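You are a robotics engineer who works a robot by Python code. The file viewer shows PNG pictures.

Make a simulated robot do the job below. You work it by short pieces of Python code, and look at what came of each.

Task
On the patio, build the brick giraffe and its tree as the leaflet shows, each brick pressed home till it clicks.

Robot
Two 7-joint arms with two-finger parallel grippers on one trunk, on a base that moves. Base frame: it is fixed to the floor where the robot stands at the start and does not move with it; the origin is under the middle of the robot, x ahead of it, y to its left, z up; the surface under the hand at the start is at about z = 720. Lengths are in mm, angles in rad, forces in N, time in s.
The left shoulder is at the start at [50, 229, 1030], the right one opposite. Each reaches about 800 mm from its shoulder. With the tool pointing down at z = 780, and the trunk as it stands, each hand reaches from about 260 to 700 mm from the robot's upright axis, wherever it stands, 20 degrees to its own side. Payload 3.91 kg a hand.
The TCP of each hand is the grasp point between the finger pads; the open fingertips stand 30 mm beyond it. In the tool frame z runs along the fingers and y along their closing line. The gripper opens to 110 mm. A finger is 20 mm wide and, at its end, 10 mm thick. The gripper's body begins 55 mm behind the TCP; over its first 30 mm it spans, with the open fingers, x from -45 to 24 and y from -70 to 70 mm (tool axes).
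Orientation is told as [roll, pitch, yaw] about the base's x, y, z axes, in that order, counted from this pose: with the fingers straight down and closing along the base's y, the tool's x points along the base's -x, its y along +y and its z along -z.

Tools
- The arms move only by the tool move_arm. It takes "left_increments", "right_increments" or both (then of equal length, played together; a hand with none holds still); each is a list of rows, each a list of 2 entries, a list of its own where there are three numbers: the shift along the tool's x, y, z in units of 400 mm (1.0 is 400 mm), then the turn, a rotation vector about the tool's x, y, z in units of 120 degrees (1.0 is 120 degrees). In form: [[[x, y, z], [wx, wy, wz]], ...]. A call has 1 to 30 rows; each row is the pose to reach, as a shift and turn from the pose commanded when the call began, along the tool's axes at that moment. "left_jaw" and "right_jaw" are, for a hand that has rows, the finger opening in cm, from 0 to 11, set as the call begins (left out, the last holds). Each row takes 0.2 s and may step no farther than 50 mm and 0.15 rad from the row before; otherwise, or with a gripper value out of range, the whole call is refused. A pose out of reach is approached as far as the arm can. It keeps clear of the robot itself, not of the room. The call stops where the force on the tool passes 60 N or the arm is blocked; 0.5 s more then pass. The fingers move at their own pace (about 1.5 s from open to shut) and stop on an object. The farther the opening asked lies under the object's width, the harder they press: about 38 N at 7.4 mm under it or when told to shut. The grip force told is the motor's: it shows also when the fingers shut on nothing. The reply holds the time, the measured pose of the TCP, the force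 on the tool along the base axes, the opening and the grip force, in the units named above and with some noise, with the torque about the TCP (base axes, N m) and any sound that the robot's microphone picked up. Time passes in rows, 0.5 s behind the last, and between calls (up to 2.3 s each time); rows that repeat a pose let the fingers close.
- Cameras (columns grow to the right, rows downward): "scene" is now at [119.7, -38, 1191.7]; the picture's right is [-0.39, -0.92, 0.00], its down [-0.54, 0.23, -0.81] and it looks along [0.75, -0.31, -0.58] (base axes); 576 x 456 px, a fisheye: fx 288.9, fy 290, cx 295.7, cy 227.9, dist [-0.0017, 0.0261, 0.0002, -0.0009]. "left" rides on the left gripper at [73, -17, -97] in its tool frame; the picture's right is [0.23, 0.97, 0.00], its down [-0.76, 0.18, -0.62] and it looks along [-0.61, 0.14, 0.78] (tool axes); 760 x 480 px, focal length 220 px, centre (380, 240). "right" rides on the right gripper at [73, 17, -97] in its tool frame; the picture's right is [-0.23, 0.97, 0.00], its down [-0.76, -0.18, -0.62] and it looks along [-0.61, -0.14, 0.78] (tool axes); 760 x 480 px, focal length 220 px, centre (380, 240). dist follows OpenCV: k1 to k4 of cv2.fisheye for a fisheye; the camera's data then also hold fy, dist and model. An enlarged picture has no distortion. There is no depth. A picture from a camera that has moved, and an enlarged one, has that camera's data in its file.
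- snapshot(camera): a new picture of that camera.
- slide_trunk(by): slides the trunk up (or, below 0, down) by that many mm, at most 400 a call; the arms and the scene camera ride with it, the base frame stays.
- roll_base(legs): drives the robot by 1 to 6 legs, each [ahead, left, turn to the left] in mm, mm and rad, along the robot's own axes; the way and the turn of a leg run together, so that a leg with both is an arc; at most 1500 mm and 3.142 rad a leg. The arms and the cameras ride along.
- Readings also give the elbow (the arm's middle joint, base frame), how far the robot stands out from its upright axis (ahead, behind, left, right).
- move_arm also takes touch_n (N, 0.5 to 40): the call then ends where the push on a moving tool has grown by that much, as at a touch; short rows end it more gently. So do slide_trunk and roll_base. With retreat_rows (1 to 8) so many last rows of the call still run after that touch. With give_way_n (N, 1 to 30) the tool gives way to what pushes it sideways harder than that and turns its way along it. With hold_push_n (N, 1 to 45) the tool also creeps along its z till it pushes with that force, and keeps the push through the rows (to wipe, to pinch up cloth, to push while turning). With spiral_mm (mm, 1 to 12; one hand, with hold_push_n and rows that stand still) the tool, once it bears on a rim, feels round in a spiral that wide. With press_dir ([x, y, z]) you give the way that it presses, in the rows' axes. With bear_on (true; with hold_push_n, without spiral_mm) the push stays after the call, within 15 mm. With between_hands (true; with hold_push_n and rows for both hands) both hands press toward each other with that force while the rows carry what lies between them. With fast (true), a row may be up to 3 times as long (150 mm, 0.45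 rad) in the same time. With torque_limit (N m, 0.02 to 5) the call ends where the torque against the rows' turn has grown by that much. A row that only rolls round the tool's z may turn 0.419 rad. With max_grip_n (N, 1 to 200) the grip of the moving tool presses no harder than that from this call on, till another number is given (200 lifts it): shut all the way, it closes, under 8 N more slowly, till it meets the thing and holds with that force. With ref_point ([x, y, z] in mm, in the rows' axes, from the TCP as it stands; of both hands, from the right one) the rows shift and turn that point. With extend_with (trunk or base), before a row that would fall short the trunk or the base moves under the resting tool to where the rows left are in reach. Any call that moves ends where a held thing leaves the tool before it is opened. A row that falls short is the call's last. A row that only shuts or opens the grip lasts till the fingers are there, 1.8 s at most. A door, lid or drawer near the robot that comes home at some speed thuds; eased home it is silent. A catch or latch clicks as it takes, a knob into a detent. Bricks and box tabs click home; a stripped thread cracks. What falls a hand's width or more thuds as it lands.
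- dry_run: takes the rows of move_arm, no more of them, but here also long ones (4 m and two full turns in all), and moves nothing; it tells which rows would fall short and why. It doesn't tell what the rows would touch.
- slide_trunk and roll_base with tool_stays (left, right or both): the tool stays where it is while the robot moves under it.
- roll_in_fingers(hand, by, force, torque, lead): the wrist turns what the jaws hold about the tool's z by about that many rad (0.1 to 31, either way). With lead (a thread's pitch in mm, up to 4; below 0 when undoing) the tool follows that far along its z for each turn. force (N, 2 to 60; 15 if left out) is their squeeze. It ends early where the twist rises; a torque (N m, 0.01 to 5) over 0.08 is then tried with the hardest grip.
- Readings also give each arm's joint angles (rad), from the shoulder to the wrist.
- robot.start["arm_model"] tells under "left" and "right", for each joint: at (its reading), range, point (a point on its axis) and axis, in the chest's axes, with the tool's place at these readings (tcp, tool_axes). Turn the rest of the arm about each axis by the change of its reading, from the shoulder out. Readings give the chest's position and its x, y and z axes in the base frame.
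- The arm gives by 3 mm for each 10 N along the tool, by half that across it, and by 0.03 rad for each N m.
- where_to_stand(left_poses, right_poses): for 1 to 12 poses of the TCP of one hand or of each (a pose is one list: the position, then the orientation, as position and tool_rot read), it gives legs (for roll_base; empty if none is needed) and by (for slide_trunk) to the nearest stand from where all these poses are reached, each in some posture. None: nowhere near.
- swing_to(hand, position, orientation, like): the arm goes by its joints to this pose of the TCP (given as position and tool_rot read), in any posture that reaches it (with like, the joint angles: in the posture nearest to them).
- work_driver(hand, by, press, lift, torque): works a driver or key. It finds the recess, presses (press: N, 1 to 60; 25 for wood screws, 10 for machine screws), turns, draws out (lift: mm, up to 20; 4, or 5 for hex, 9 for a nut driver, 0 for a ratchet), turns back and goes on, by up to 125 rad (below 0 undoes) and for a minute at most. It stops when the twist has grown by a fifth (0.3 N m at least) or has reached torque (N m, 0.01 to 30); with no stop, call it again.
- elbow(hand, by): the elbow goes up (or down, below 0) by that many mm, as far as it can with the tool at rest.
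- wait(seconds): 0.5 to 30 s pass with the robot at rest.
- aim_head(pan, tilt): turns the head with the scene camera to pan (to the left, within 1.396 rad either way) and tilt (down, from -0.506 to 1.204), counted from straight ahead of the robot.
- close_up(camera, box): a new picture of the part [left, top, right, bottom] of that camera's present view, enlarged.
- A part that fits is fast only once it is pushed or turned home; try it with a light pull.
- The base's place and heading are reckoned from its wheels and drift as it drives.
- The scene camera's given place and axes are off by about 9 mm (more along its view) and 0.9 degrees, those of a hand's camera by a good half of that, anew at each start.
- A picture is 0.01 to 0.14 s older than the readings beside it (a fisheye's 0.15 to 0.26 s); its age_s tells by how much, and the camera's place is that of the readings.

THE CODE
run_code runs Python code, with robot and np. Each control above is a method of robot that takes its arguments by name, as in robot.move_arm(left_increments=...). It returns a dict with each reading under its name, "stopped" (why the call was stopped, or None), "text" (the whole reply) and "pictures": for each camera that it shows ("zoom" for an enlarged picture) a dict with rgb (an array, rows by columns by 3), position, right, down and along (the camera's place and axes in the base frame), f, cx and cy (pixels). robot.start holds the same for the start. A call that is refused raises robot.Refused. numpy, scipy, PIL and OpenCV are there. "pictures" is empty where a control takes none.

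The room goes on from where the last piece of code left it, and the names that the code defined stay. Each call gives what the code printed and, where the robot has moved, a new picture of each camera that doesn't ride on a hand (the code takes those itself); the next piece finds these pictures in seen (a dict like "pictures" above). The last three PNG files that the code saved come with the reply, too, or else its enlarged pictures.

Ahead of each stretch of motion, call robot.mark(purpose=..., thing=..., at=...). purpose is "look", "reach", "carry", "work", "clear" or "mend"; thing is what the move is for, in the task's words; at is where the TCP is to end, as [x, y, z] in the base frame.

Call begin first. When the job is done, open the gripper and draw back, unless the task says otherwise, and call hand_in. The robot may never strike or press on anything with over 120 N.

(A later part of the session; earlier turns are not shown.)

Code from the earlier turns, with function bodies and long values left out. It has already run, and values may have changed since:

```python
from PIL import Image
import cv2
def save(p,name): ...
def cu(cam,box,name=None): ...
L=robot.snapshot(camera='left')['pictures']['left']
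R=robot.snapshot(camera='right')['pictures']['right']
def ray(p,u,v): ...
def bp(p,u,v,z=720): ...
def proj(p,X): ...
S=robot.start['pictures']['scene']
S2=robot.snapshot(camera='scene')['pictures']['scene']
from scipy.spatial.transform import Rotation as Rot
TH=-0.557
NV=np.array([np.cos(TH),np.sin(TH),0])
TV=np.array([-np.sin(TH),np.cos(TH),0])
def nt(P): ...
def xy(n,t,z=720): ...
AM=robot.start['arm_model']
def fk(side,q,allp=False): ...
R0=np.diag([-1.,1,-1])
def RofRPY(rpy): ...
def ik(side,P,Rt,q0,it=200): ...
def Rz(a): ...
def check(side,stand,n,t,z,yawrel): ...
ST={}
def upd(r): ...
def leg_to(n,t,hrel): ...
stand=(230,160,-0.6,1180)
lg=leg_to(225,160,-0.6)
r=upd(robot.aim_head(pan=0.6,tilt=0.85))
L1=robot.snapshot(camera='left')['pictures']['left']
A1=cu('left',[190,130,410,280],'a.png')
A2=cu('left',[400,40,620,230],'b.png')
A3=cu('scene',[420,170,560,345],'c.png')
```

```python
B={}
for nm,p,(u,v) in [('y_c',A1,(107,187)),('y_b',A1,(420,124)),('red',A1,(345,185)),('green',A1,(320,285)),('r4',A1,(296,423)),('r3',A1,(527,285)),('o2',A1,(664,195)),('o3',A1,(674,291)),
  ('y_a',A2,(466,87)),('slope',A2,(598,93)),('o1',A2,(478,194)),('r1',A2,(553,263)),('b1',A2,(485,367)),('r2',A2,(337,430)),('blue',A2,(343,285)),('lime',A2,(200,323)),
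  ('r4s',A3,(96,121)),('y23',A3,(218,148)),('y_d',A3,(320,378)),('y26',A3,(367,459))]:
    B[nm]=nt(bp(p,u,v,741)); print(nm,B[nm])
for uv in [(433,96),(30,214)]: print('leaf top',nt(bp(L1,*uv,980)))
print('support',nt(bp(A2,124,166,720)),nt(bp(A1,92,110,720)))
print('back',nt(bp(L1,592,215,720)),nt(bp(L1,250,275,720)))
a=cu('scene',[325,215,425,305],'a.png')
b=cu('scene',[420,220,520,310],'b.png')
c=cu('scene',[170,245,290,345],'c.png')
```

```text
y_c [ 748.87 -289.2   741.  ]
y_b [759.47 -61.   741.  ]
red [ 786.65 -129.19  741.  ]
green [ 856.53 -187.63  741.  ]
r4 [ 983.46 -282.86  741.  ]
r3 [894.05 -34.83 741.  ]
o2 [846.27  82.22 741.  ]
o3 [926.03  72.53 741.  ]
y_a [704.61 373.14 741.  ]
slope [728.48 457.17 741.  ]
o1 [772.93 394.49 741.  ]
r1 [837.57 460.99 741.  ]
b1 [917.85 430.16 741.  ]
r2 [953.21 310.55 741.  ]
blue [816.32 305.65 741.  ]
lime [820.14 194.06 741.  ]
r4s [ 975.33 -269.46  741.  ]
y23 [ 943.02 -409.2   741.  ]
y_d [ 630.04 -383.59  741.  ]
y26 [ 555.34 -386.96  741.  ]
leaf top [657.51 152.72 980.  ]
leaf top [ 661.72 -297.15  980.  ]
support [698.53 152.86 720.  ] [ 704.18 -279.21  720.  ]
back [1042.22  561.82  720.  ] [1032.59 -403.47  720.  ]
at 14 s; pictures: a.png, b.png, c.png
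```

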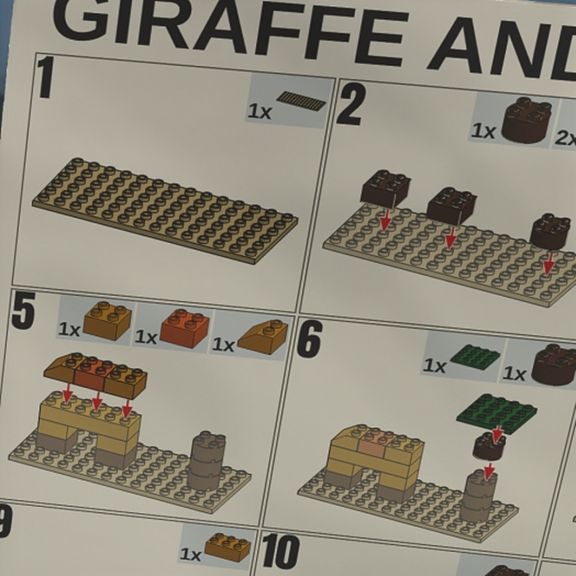

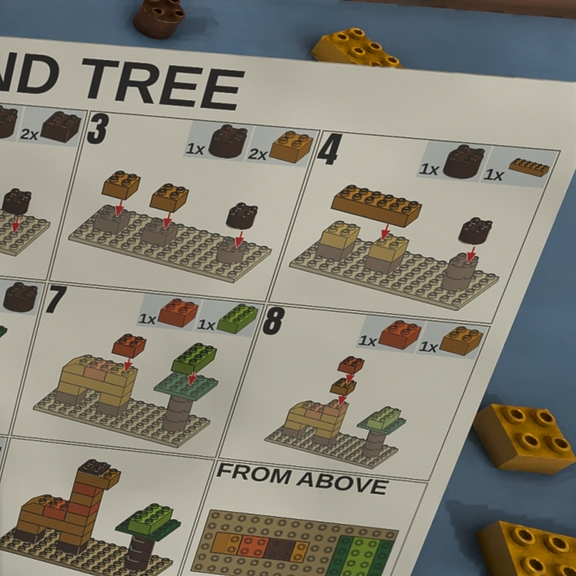

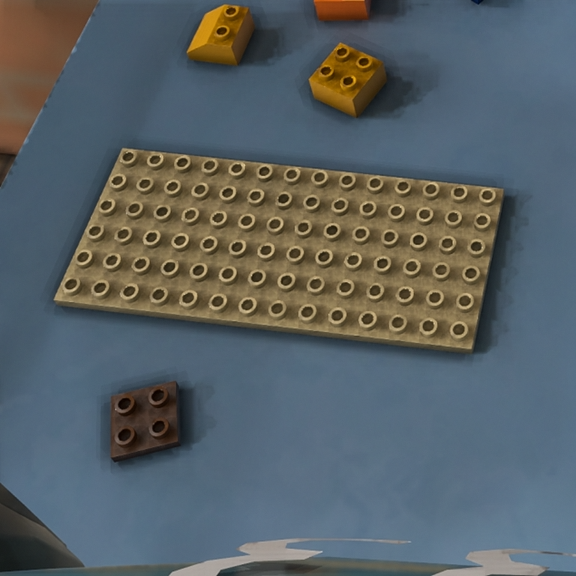

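```python
import time
def where():
    x,y,h=ST['robot x, y, heading']
    print('base',nt([x,y,0])[:2],round(h-TH,3),'chest z',ST['chest position'][2],'| tcp',nt(ST['left_position']),'rot',ST['left_tool_rot'],'yawrel',round(ST['left_tool_rot'][2]-TH,3),'elbow',nt(ST['left_elbow']),'q',ST['left_joint angles'],'w',ST['left_gripper_width'],'F',ST['left_force'],'grip',ST['left_finger_force'],'stopped',ST['stopped'])
lg=leg_to(225,90,-0.8); print(lg)
r=upd(robot.roll_base(legs=[lg])); print(r['text'].split('head pan')[1]); where()
L2=robot.snapshot(camera='left')['pictures']['left']; save(L2,'L.png')
```

```text
[75.00226389849274, -34.173186514047096, -0.3340000000000003]
, tilt: [0.6, 0.848]
stops so far: 2
stopped in leg 1: the robot was blocked (the scanner: something stands in the base's way); the commanded pose is now the measured one
base [184.94 162.89] -0.477 chest z 1178.9 | tcp [ 701.15   92.19 1094.4 ] rot [0.0, 0.0, -1.037] yawrel -0.48 elbow [ 640.61  356.43 1157.9 ] q [1.459, 0.586, -1.063, 1.576, 1.47, -2.016, 0.942] w 110.2 F [-0.1, 0.1, -0.1] grip 0.1 stopped stopped in leg 1: the robot was blocked (the scanner: something stands in the base's way); the commanded pose is now the measured one
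at 16 s; pictures: scene, L.png
```

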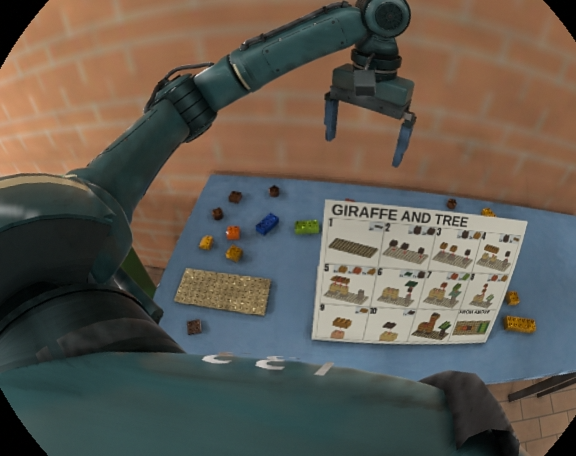

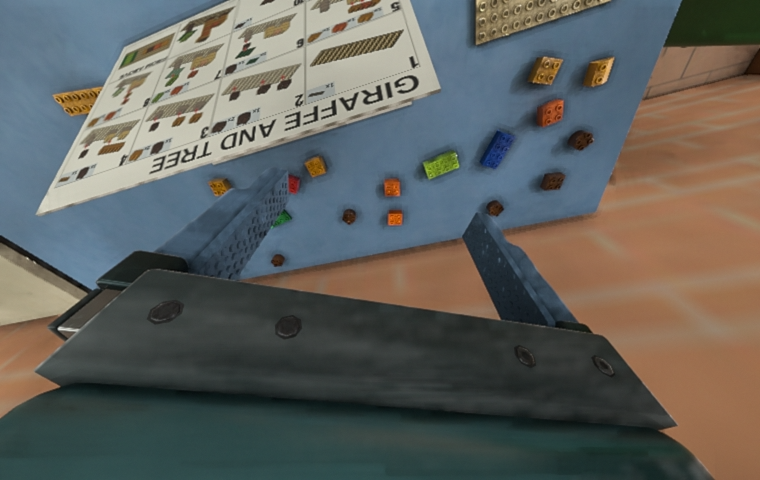

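```python
def tleg(dn,dt,h):
    D=Rz(-h)@xy(dn,dt,0); return [float(D[0]),float(D[1]),0.]
h=ST['robot x, y, heading'][2]
legs=[tleg(0,-73,h),[0,0,TH-0.8-h],tleg(38,0,TH-0.8)]
print(legs)
r=upd(robot.roll_base(legs=legs)); print(r['text'].split('head pan')[1]); where()
L2=robot.snapshot(camera='left')['pictures']['left']; save(L2,'L.png')
```

```text
[[33.5154765234719, -64.85146747302335, 0.0], [0, 0, -0.3230000000000002], [26.47485495519228, 27.259531454181868, 0.0]]
, tilt: [0.6, 0.848]
stops so far: 3
stopped in leg 2: the robot was blocked (the scanner: something stands in the base's way); the commanded pose is now the measured one
base [183.8   87.37] -0.506 chest z 1177.5 | tcp [ 700.01    4.54 1094.4 ] rot [0.0, -0.001, -1.063] yawrel -0.506 elbow [ 648.09  272.15 1157.7 ] q [1.459, 0.586, -1.063, 1.576, 1.47, -2.016, 0.942] w 110.2 F [-0.1, -0.2, -0.1] grip 0.1 stopped stopped in leg 2: the robot was blocked (the scanner: something stands in the base's way); the commanded pose is now the measured one
at 20 s; pictures: scene, L.png
```

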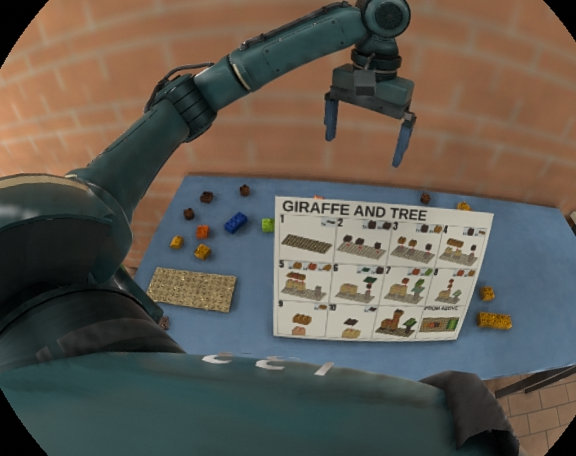

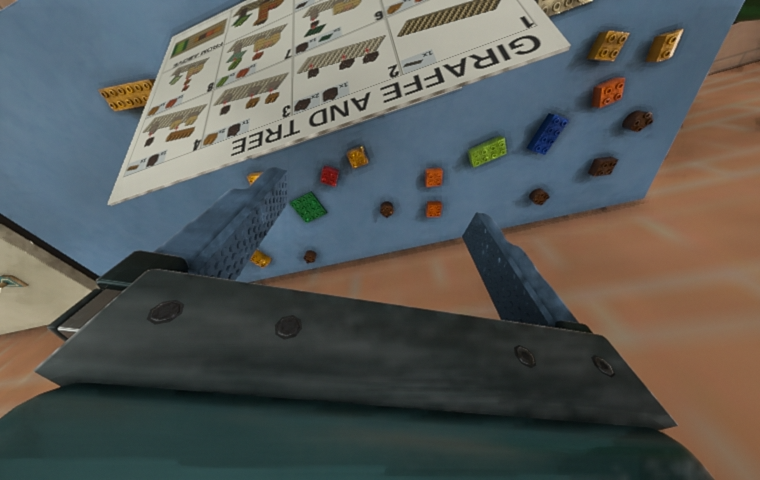

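```python
R2=robot.snapshot(camera='right')['pictures']['right']; save(R2,'R.png')
def plan(poses,k='left_poses'):
    r=robot.where_to_stand(**{k:[list(map(float,xy(n,t,z)))+[0,0,TH+yw] for n,t,z,yw in poses]})
    x,y,h=ST['robot x, y, heading']; P=np.array([x,y,0.])
    if r.get('legs') is None: return None
    for l in r['legs']:
        P=P+Rz(h)@np.array([l[0],l[1],0]); h+=l[2]
    return nt(P)[:2],round(h-TH,2),ST['chest position'][2]+r['by'],r['legs']
for ps in ([(918,430,755,-1)],[(953,310,755,-1)],[(926,72,755,-1)],[(980,-275,755,-1)],[(943,-409,755,-1)],[(759,-61,755,-1)],[(857,-188,755,-1)],[(1020,0,755,-1)],[(1060,0,755,-1)]):
    print(ps,plan(ps),plan(ps,'right_poses'))
a=cu('left',[220,130,400,280],'a.png')
```

```text
[(918, 430, 755, -1)] (array([190.9 , 254.92]), -1.03, 977.5, [[-75.0, 150.0, 0.0], [0.0, 0.0, -0.524]]) (array([190.9 , 254.92]), 1.06, 977.5, [[-75.0, 150.0, 0.0], [0.0, 0.0, 1.571]])
[(953, 310, 755, -1)] (array([190.9 , 254.92]), -1.03, 977.5, [[-75.0, 150.0, 0.0], [0.0, 0.0, -0.524]]) (array([190.9 , 254.92]), 1.06, 977.5, [[-75.0, 150.0, 0.0], [0.0, 0.0, 1.571]])
[(926, 72, 755, -1)] (array([220.15, 152.97]), -1.55, 977.5, [[0.0, 75.0, 0.0], [0.0, 0.0, -1.047]]) (array([183.8 ,  87.37]), 1.06, 977.5, [[0.0, 0.0, 1.571]])
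[(980, -275, 755, -1)] (array([ 235.2 , -284.09]), -1.55, 977.5, [[225.0, -300.0, 0.0], [0.0, 0.0, -1.047]]) (array([ 205.95, -182.14]), 1.06, 977.5, [[150.0, -225.0, 0.0], [0.0, 0.0, 1.571]])
[(943, -409, 755, -1)] (array([ 235.2 , -284.09]), -1.55, 977.5, [[225.0, -300.0, 0.0], [0.0, 0.0, -1.047]]) (array([ 198.84, -349.69]), 1.06, 977.5, [[225.0, -375.0, 0.0], [0.0, 0.0, 1.571]])
[(759, -61, 755, -1)] (array([183.8 ,  87.37]), -0.77, 977.5, [[0.0, 0.0, -0.262]]) (array([220.15, 152.97]), 0.02, 977.5, [[0.0, 75.0, 0.0], [0.0, 0.0, 0.524]])
[(857, -188, 755, -1)] (array([ 235.2 , -284.09]), -0.51, 977.5, [[225.0, -300.0, 0.0]]) (array([213.05, -14.58]), 0.54, 977.5, [[75.0, -75.0, 0.0], [0.0, 0.0, 1.047]])
[(1020, 0, 755, -1)] None None
[(1060, 0, 755, -1)] None None
at 20 s; pictures: scene, R.png, a.png
```

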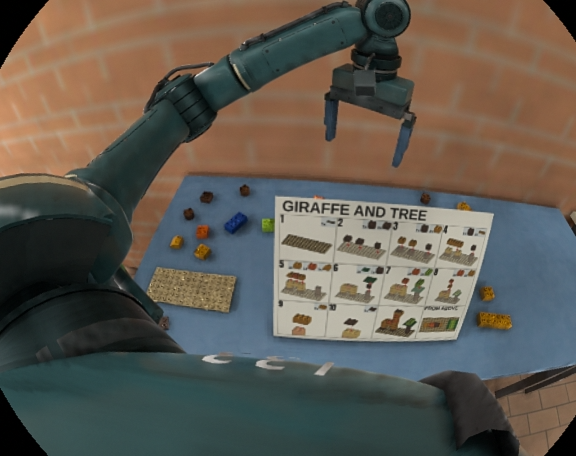

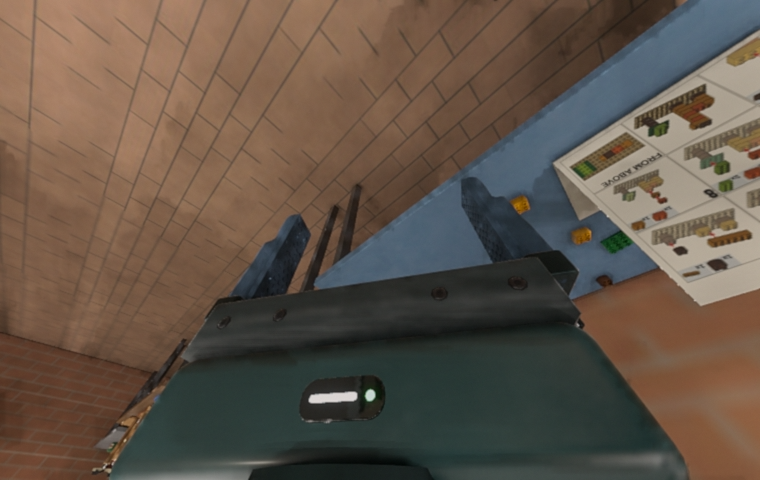

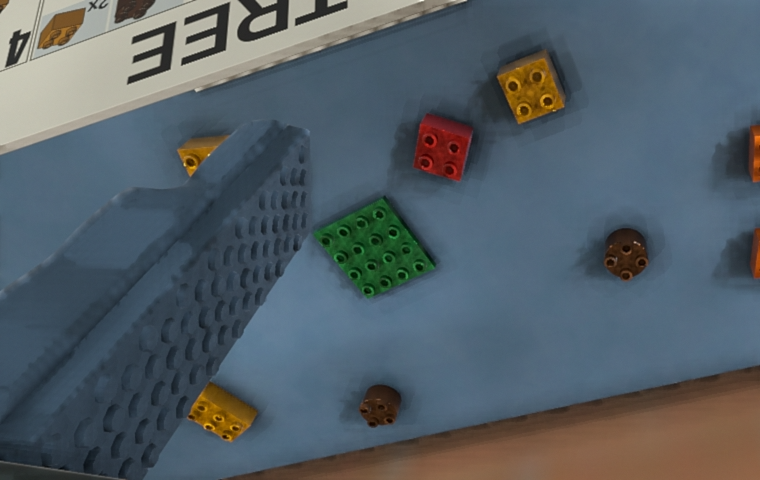

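```python
def topview(p,z=725,n0=380,n1=1060,t0=-980,t1=580,s=1.5):
    nn,tt=np.meshgrid(np.arange(n1,n0,-s),np.arange(t1,t0,-s),indexing='ij')
    X=nn[...,None]*NV+tt[...,None]*TV+np.array([0,0,z])
    uv=proj(p,X.reshape(-1,3)).reshape(nn.shape+(2,)).astype(np.float32)
    im=cv2.remap(np.asarray(p['rgb']).astype(np.uint8),uv[...,0],uv[...,1],cv2.INTER_LINEAR)
    im[((X-p['position'])@p['along'])<0]=0
    return im
Sc2=seen['scene']
ims=[topview(p) for p in (L1,L2,R2,R,Sc2,L)]
Image.fromarray(np.vstack(ims[:2])).save('a.png');Image.fromarray(np.vstack(ims[2:4])).save('b.png');Image.fromarray(np.vstack(ims[4:])).save('c.png')
r=robot.dry_run(left_increments=[[[0,0.5,0.2],[0,0,0]]]); print(r)
```

```text
{'stopped': None, 'text': 'every row is in reach', 'every row is in reach': '', 'pictures': {}}
at 20 s; pictures: scene, a.png, b.png, c.png
```

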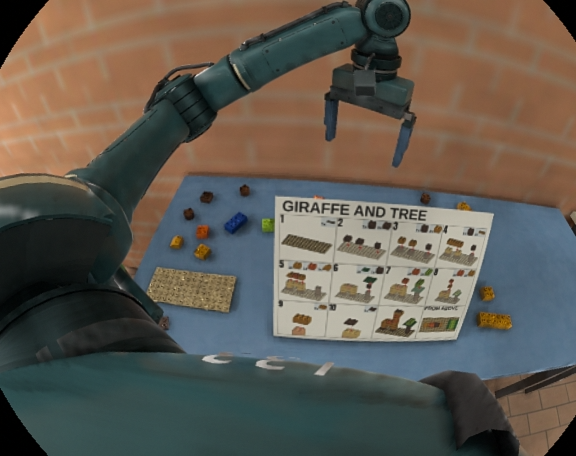

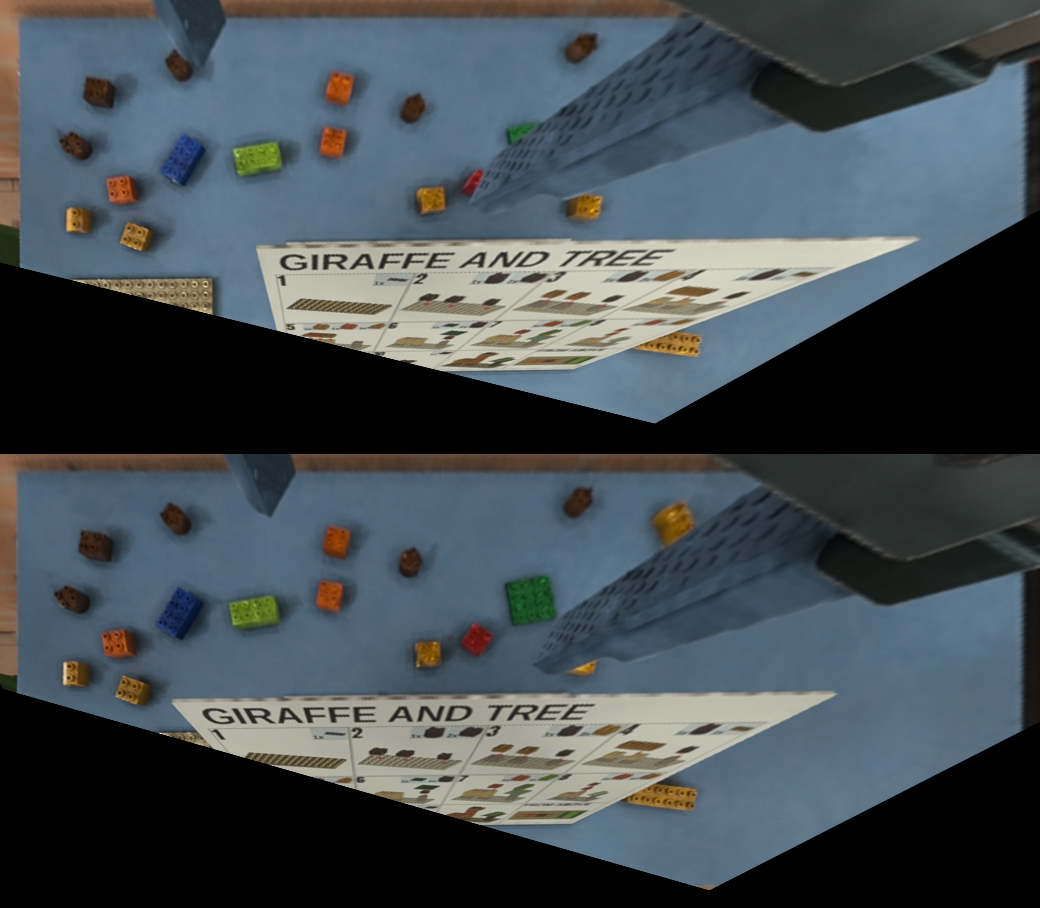

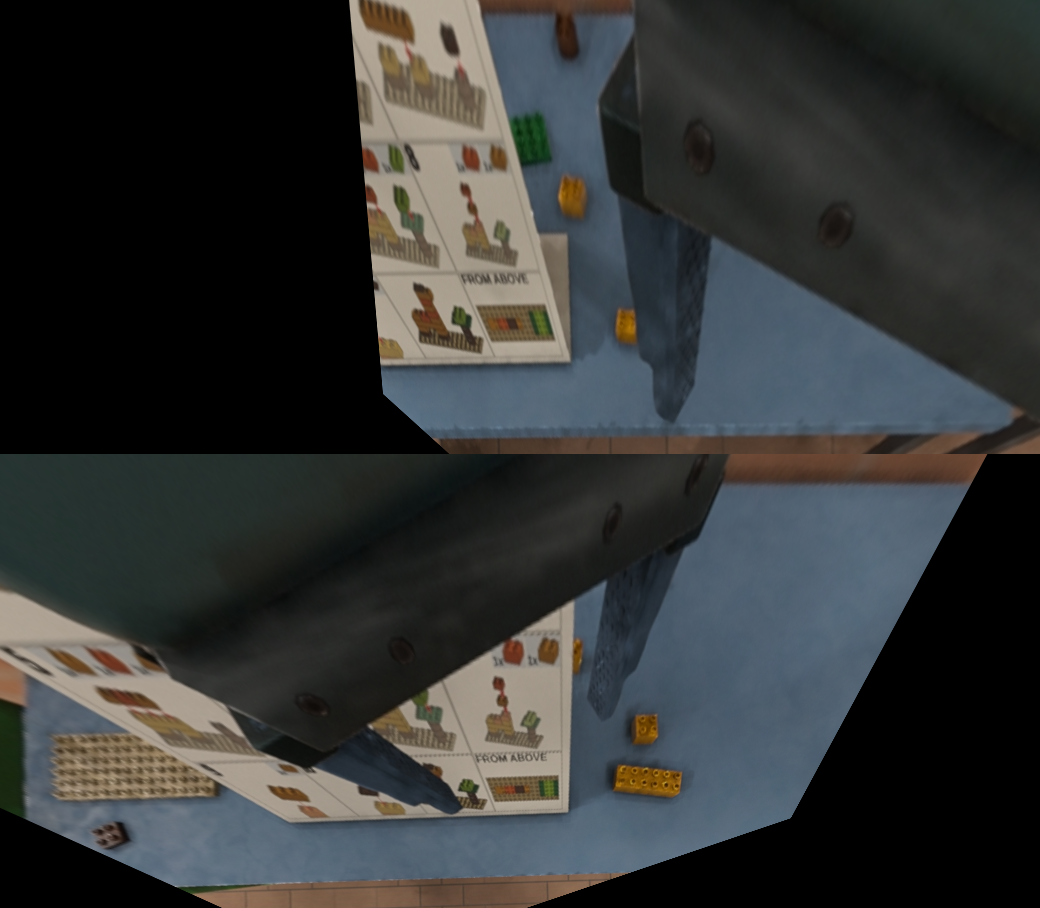

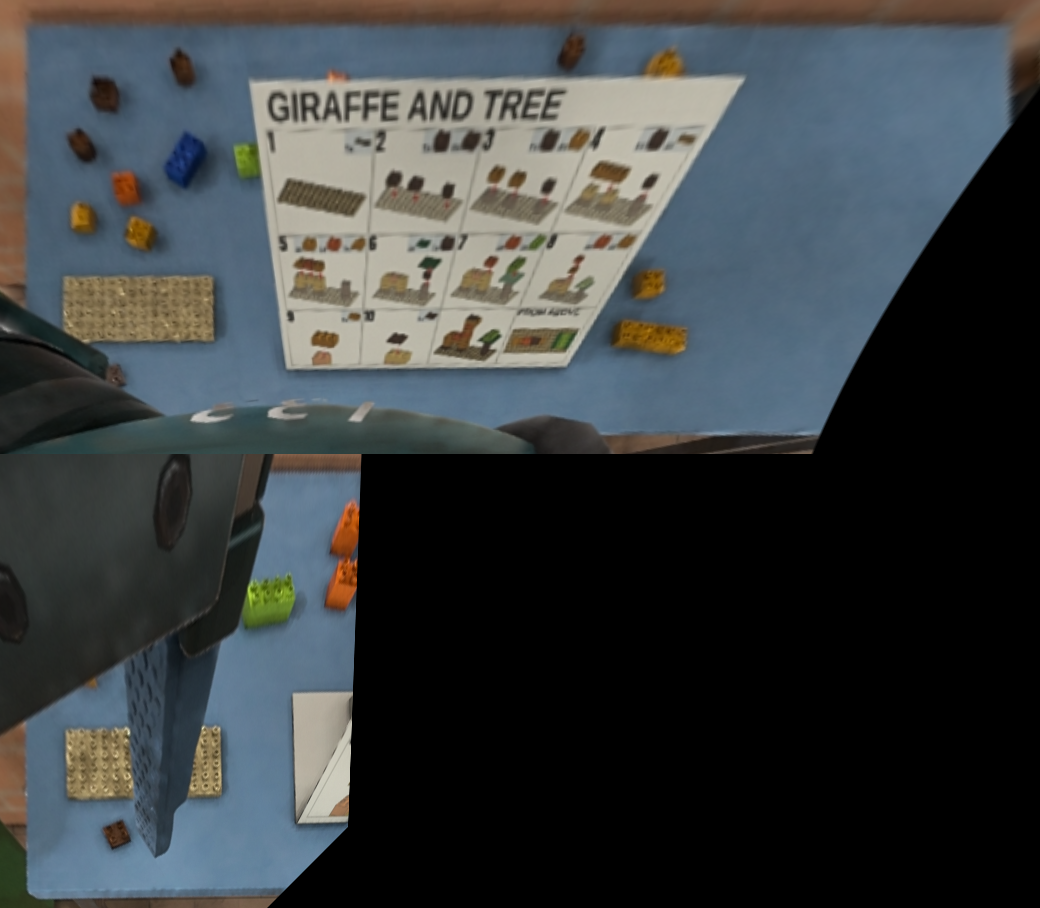

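```python
t0=time.time(); res=[]
for n in (800,860,900,930,960,985,1000):
    for t in (400,300,200,100,0,-100,-200,-300,-400,-500,-600):
        for k in ('left_poses','right_poses'):
            if time.time()-t0>100: break
            p=plan([(n,t,755,-1)],k)
            if p: res.append((round(p[1],2),round(p[2]),round(p[0][0]),round(p[0][1])))
print(time.time()-t0,len(res))
from collections import defaultdict
dd=defaultdict(set)
for h,z,n,t in res: dd[(h,z)].add((n,t))
for k in sorted(dd): print(k,sorted(dd[k],reverse=True)[:5])
```

```text
79.5653805732727 141
(-1.55, 978) [(235, -284), (228, -452), (220, 153), (213, -15)]
(-1.55, 1078) [(206, -182)]
(-1.03, 978) [(206, -182), (199, -350), (191, 255), (184, 87)]
(-0.77, 978) [(213, -15), (192, -517), (184, 87)]
(-0.51, 978) [(235, -284), (228, -452), (221, -619), (220, 153), (206, -182)]
(-0.51, 1078) [(184, 87)]
(0.02, 978) [(286, 117), (279, -51), (272, -218)]
(0.54, 978) [(228, -452), (220, 153), (213, -15), (206, -182), (184, 87)]
(1.06, 978) [(206, -182), (199, -350), (192, -517), (191, 255), (184, 87)]
at 20 s; pictures: scene
```

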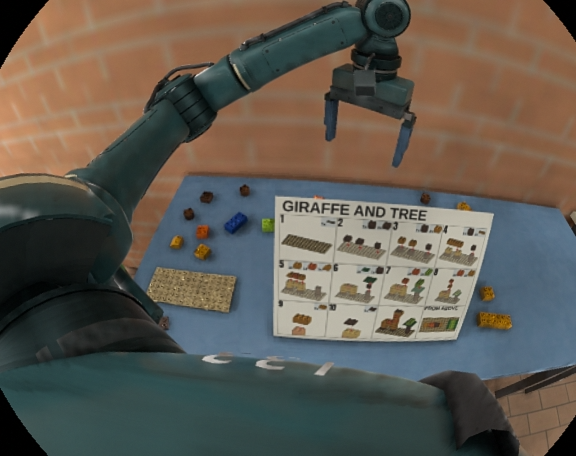

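```python
def legs_via(wps):
    x,y,h=ST['robot x, y, heading']; P=np.array([x,y,0.]); out=[]
    for n,t,hrel in wps:
        D=Rz(-h)@(xy(n,t,0)-P); ph=TH+hrel-h
        if abs(ph)<0.004: ph=0.
        k=1 if abs(ph)<1e-4 else (ph/2)/np.sin(ph/2)
        v=Rz(-ph/2)@D*k; out.append([float(v[0]),float(v[1]),float(ph)])
        P=xy(n,t,0); h+=ph
    return out
robot.mark(purpose='reach',thing='brown 2x2 brick',at=[float(v) for v in xy(918,430,757)])
legs=legs_via([(152,125,-0.55),(155,215,-1.25)]); print(legs)
r=upd(robot.roll_base(legs=legs)); print(r['text'].split('head pan')[1]); where()
L3=robot.snapshot(camera='left')['pictures']['left']; save(L3,'L.png')
Image.fromarray(topview(L3)).save('a.png')
```

```text
[[-46.42821716461842, 16.48984426380479, -0.04400000000000026], [-70.05617027662808, 59.502297220974626, -0.6999999999999997]]
, tilt: [0.6, 0.848]
stops so far: 3
base [153.58 216.28] -1.253 chest z 1178.3 | tcp [ 478.45 -193.76 1095.5 ] rot [0.001, 0.0, -1.804] yawrel -1.247 elbow [ 620.55   39.05 1158.5 ] q [1.459, 0.586, -1.063, 1.576, 1.47, -2.016, 0.942] w 110.2 F [0.0, -0.8, 0.0] grip 0.0 stopped None
at 23 s; pictures: scene, L.png, a.png
```

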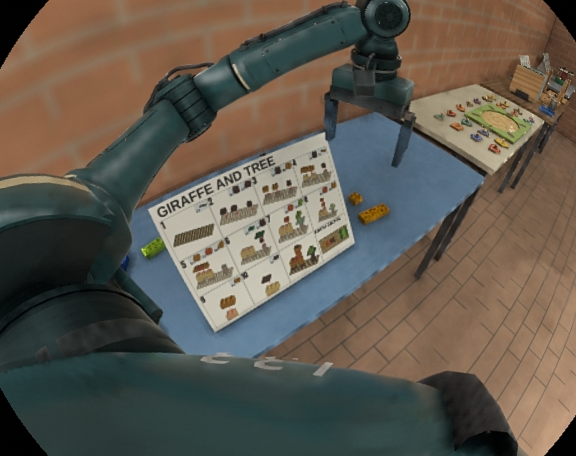

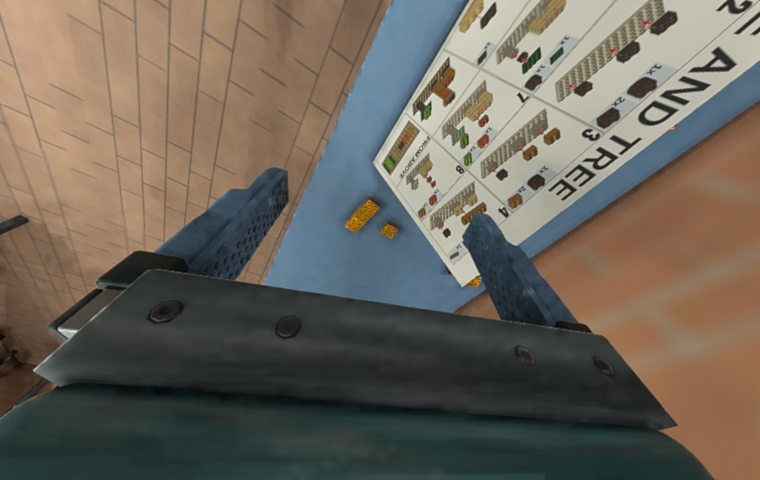

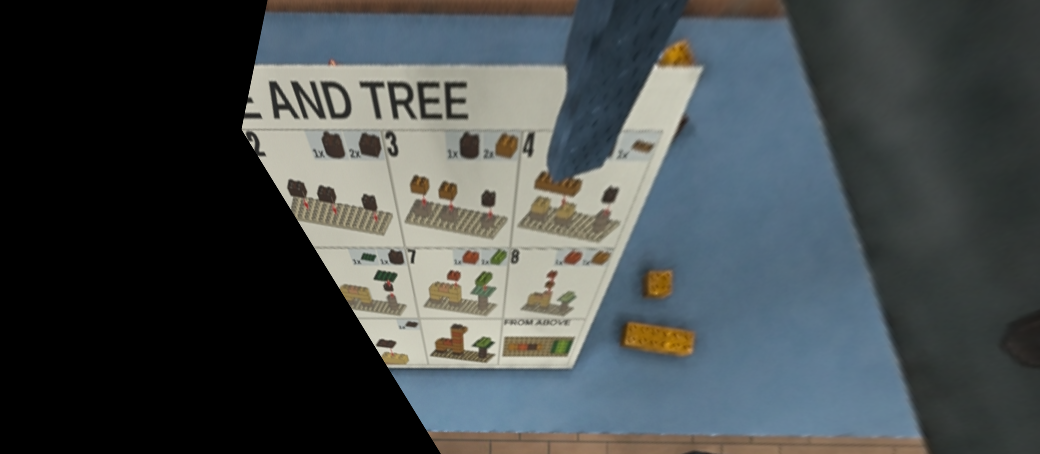

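```python
Fa=cu('left',[200,160,326,240],'a.png')
Fb=cu('left',[420,200,546,280],'b.png')
print({k:v for k,v in Fa.items() if k!='rgb'},{k:v for k,v in Fb.items() if k!='rgb'})
Rt=RofRPY(ST['left_tool_rot']); Pt=np.array(ST['left_position'])
np.set_printoptions(precision=4,suppress=True)
print(Rt.T@(Fa['position']-Pt),Rt.T@Fa['right'],Rt.T@Fa['down'],Rt.T@Fa['along'])
for F,s in((Fa,-1),(Fb,1)):
    print(proj(F,[Pt+Rt@np.array([x,s*y,z]) for x,y,z in [(10,55.1,30),(-10,55.1,30),(10,65.1,30),(10,55.1,0),(-10,55.1,0)]]))
```

```text
{'position': array([ 302.2, -342.7, 1190.8]), 'right': array([ 1.  , -0.01, -0.  ]), 'down': array([-0.  , -0.78,  0.62]), 'along': array([-0.  , -0.62, -0.78]), 'f': 1322.2, 'cx': 1082.0, 'cy': 480.0, 'age_s': 0.031} {'position': array([ 302.2, -342.7, 1190.8]), 'right': array([ 1.  , -0.01, -0.  ]), 'down': array([-0.  , -0.78,  0.62]), 'along': array([-0.  , -0.62, -0.78]), 'f': 1322.2, 'cx': -238.0, 'cy': 240.0, 'age_s': 0.031}
[ 72.3313 -18.6269 -95.3187] [0.2255 0.9743 0.001 ] [-0.7619  0.1769 -0.623 ] [-0.6072  0.1396  0.7821]
[[581.8638 105.5211]
 [582.6449 278.3179]
 [476.8954  83.4037]
 [472.141  253.9374]
 [484.2304 445.5891]]
[[285.7776  81.2648]
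 [207.9361 220.7145]
 [368.1228  98.6153]
 [385.6305 252.3262]
 [285.2503 400.6366]]
at 23 s; pictures: a.png, b.png
```

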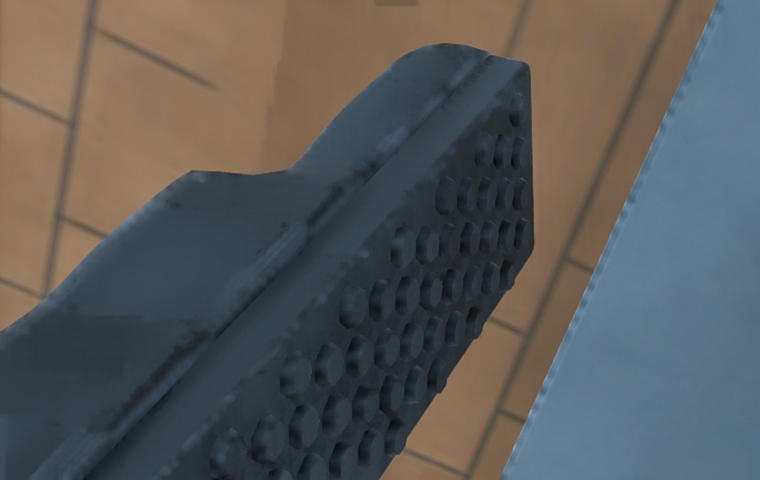

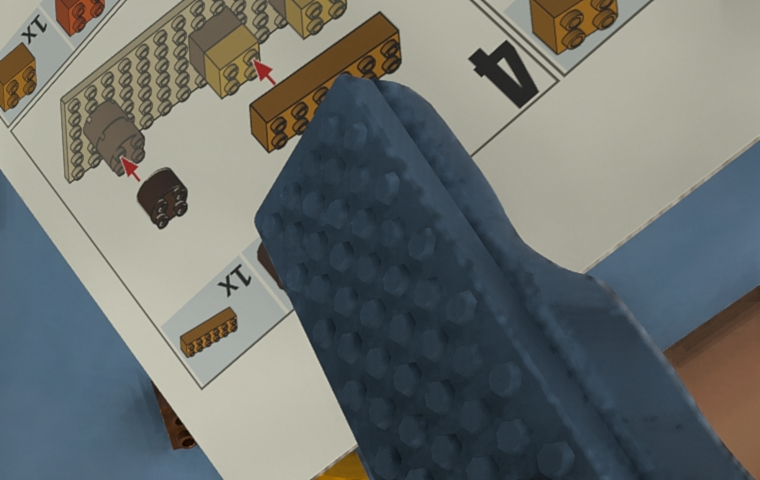

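```python
from scipy.optimize import least_squares
from scipy.interpolate import CubicSpline, PchipInterpolator
from scipy.spatial.transform import Slerp
for nm,p,rr in (('L',L,robot.start),):
    Rt_=RofRPY(rr['left_tool_rot']); print(Rt_.T@(p['position']-np.array(rr['left_position'])))
RC0=np.array([[0.227,0.974,0.0],[-0.762,0.178,-0.623],[-0.607,0.141,0.782]]).T  # columns right, down, along in tool frame
u_,_,v_=np.linalg.svd(RC0); RC0=u_@v_
PC0=np.array([73.,-17,-97])
def pin(F,Xc): return np.stack([F['cx']+F['f']*Xc[:,0]/Xc[:,2],F['cy']+F['f']*Xc[:,1]/Xc[:,2]],1)
obsF=[(Fa,(1,-1),(528,63)),(Fa,(-1,-1),(534,247)),(Fb,(1,1),(345,73)),(Fb,(-1,1),(255,222))]
def resF(x):
    out=[]
    for F,(sx,sy),uv in obsF:
        X=np.array([[sx*x[3],sy*55.1,30]])
        out+=list(pin(F,(X-x[:3])@RC0)[0]-uv)
    return out
s=least_squares(resF,np.r_[PC0,10]); print(s.x,s.fun,(s.x[:3]-PC0)@RC0)

CMD={}
def sync():
    CMD['P']=np.array(ST['left_position'],float); CMD['R']=RofRPY(ST['left_tool_rot'])
def Ryaw(yawrel): return RofRPY([0,0,TH+yawrel])
def rows_for(wps,vmax=40.,wmax=0.13,nmin=2):
    """wps: list of (P,R) in base frame; smooth path, eased at both ends"""
    Ps=[CMD['P']]+[np.array(w[0],float) for w in wps]; Rs=[CMD['R']]+[w[1] for w in wps]
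    RR=Rot.from_matrix(np.array(Rs))
    d=[max(np.linalg.norm(Ps[i+1]-Ps[i])/vmax,(RR[i].inv()*RR[i+1]).magnitude()/wmax,1e-3) for i in range(len(wps))]
    s=np.r_[0,np.cumsum(d)]
    fp=PchipInterpolator(s,np.array(Ps)) if len(wps)>1 else (lambda u: Ps[0]+np.outer(np.atleast_1d(u)/s[-1],Ps[1]-Ps[0]))
    fr=Slerp(s,RR)
    N=max(nmin,int(np.ceil(s[-1]+ (2 if s[-1]>2 else 1))))
    while True:
        k=np.arange(N)+0.5; w=np.minimum(1,np.minimum(k+0.3,N-k+0.1)/2.2)
        u=np.cumsum(w)/w.sum()*s[-1]; u[-1]=s[-1]; u=np.minimum(u,s[-1])
        P=fp(u); R_=fr(u)
        st=np.linalg.norm(np.diff(np.vstack([Ps[0],P]),axis=0),axis=1).max()
        Ra=Rot.concatenate([RR[0],R_]); sr=(Ra[:-1].inv()*Ra[1:]).magnitude().max()
        if st<49 and sr<0.147: break
        N+=1
    return [mkrow(P[i],R_[i].as_matrix()) for i in range(N)],P,R_.as_matrix()
def mkrow(P,R_):
    return [[float(v) for v in CMD['R'].T@(P-CMD['P'])/400],[float(v) for v in Rot.from_matrix(CMD['R'].T@R_).as_rotvec()/(2*np.pi/3)]]
LOG=[]
def go(wps,jaw=None,dry=False,vmax=40.,hold=0,nmin=2,**kw):
    rows,P,R_=rows_for(wps,vmax=vmax,nmin=nmin); rows+= [rows[-1]]*hold
    if dry:
        print(len(rows),'rows:',robot.dry_run(left_increments=rows)['text']); return
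    if jaw is not None: kw['left_jaw']=jaw/10
    r=upd(robot.move_arm(left_increments=rows,**kw)); LOG.append(r['text'])
    extra=r['text'].split('head pan, tilt')[1].split('\n')[1:]
    if r['stopped']: sync()
    else: CMD['P']=P[-1]; CMD['R']=R_[-1]
    err=np.array(ST['left_position'])-P[-1]
    np.set_printoptions(precision=1,suppress=True)
    where(); print('   err',err,[e for e in extra if not e.startswith('stops so far')])
    return r
sync()
W=[(xy(640,0,1075),Ryaw(-1.35)),(xy(760,260,1055),Ryaw(-1.5)),(xy(770,400,960),Ryaw(-1.571))]
go(W,dry=True)
go(W+[(xy(918,430,790),Ryaw(-1.571)),(xy(918,430,757),Ryaw(-1.571))],dry=True)
```

```text
[ 71.6    -16.5037 -96.3166]
[ 63.6662 -17.3564 -84.2336   9.5445] [-0.4773  2.3147 -1.0763  5.3874 -0.7609 -3.4029  2.6223 -5.1917] [-2.4619 -0.9074 15.5995]
20 rows: every row is in reach
27 rows: every row is in reach
at 23 s; pictures: scene
```

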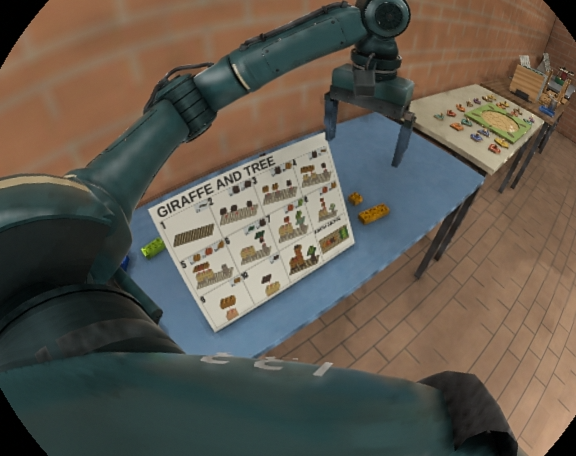

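```python
r=go(W)
VIEWS=[]
def view(tag=''):
    r=robot.snapshot(camera='left'); p=r['pictures']['left']
    v=dict(tag=tag,full=p,P=np.array(ST['left_position']),rpy=np.array(ST['left_tool_rot']),base=ST['robot x, y, heading'],q=ST['left_joint angles'],w=ST['left_gripper_width'],cmdP=CMD['P'].copy(),cmdR=CMD['R'].copy(),z=[])
    VIEWS.append(v); return v
V=view('way1'); save(V['full'],'L.png')
np.set_printoptions(precision=2,suppress=True)
print(RofRPY(V['rpy']).T@(V['full']['position']-V['P']))
print(robot.snapshot(camera='left').keys())
```

```text
base [153.6 216.5] -1.253 chest z 1175.2 | tcp [770.8 402.4 959.5] rot [-0.002, -0.004, -2.126] yawrel -1.569 elbow [ 500.6  528.1 1177.1] q [1.557, 2.499, -1.656, 1.766, 1.566, -1.477, -1.054] w 110.2 F [0.2, -0.4, -0.7] grip 0.0 stopped None
   err [ 1.9  1.6 -0.5] []
[ 71.27 -16.52 -96.15]
dict_keys(['stopped', 'text', 'taken', 'pictures'])
at 27 s; pictures: scene, L.png
```

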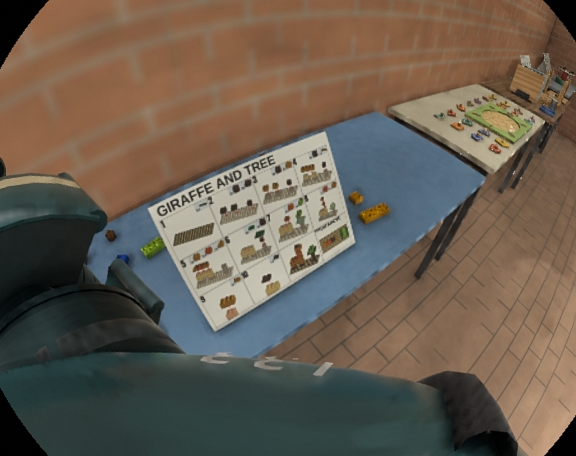

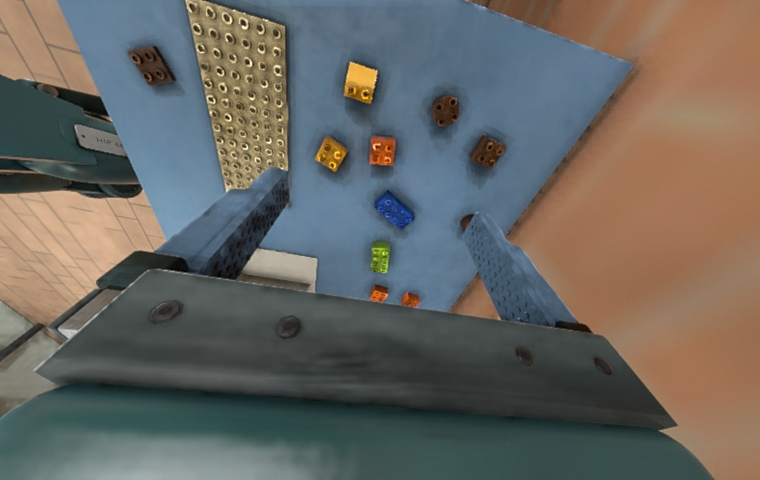

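```python
F0=220.37
def mosaic(box,s=6,cam='left'):
    l,t,rr,b=[int(round(x)) for x in box]; l=max(l,0);t=max(t,0);rr=min(rr,760);b=min(b,480)
    W_,H_=(rr-l)*s,(b-t)*s
    out=np.zeros((H_,W_,3),np.uint8); tw,th=int(760//s),int(480//s)
    nx=int(np.ceil((rr-l)/(tw-2))); ny=int(np.ceil((b-t)/(th-2)))
    M=dict(f=F0*s,cx=(380-l)*s,cy=(240-t)*s)
    for j in range(ny):
        for i in range(nx):
            x0=max(0,min(l+i*(tw-2)-1,759-tw)); y0=max(0,min(t+j*(th-2)-1,480-th))
            z=robot.close_up(camera=cam,box=[x0,y0,x0+tw,y0+th])['pictures']['zoom']
            k=M['f']/z['f']
            A=np.array([[k,0,M['cx']-0.5-k*(z['cx']-0.5)],[0,k,M['cy']-0.5-k*(z['cy']-0.5)]])
            im=cv2.warpAffine(np.asarray(z['rgb']).astype(np.uint8),A,(W_,H_),flags=cv2.INTER_LINEAR)
            m=cv2.warpAffine(np.full(z['rgb'].shape[:2],255,np.uint8),A,(W_,H_),flags=cv2.INTER_LINEAR)>254
            out[m]=im[m]
    M.update(rgb=out,position=z['position'],right=z['right'],down=z['down'],along=z['along'])
    return M
t0=time.time()
V['M']=mosaic([110,0,530,240]); print(time.time()-t0,V['M']['rgb'].shape)
Image.fromarray(V['M']['rgb'][:1300,400:1200]).save('a.png')
Image.fromarray(V['M']['rgb'][300:1100,1150:2450]).save('b.png')
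c=cu('left',[0,50,200,230],'c.png')
```

```text
19.09072232246399 (1440, 2520, 3)
at 27 s; pictures: a.png, b.png, c.png
```

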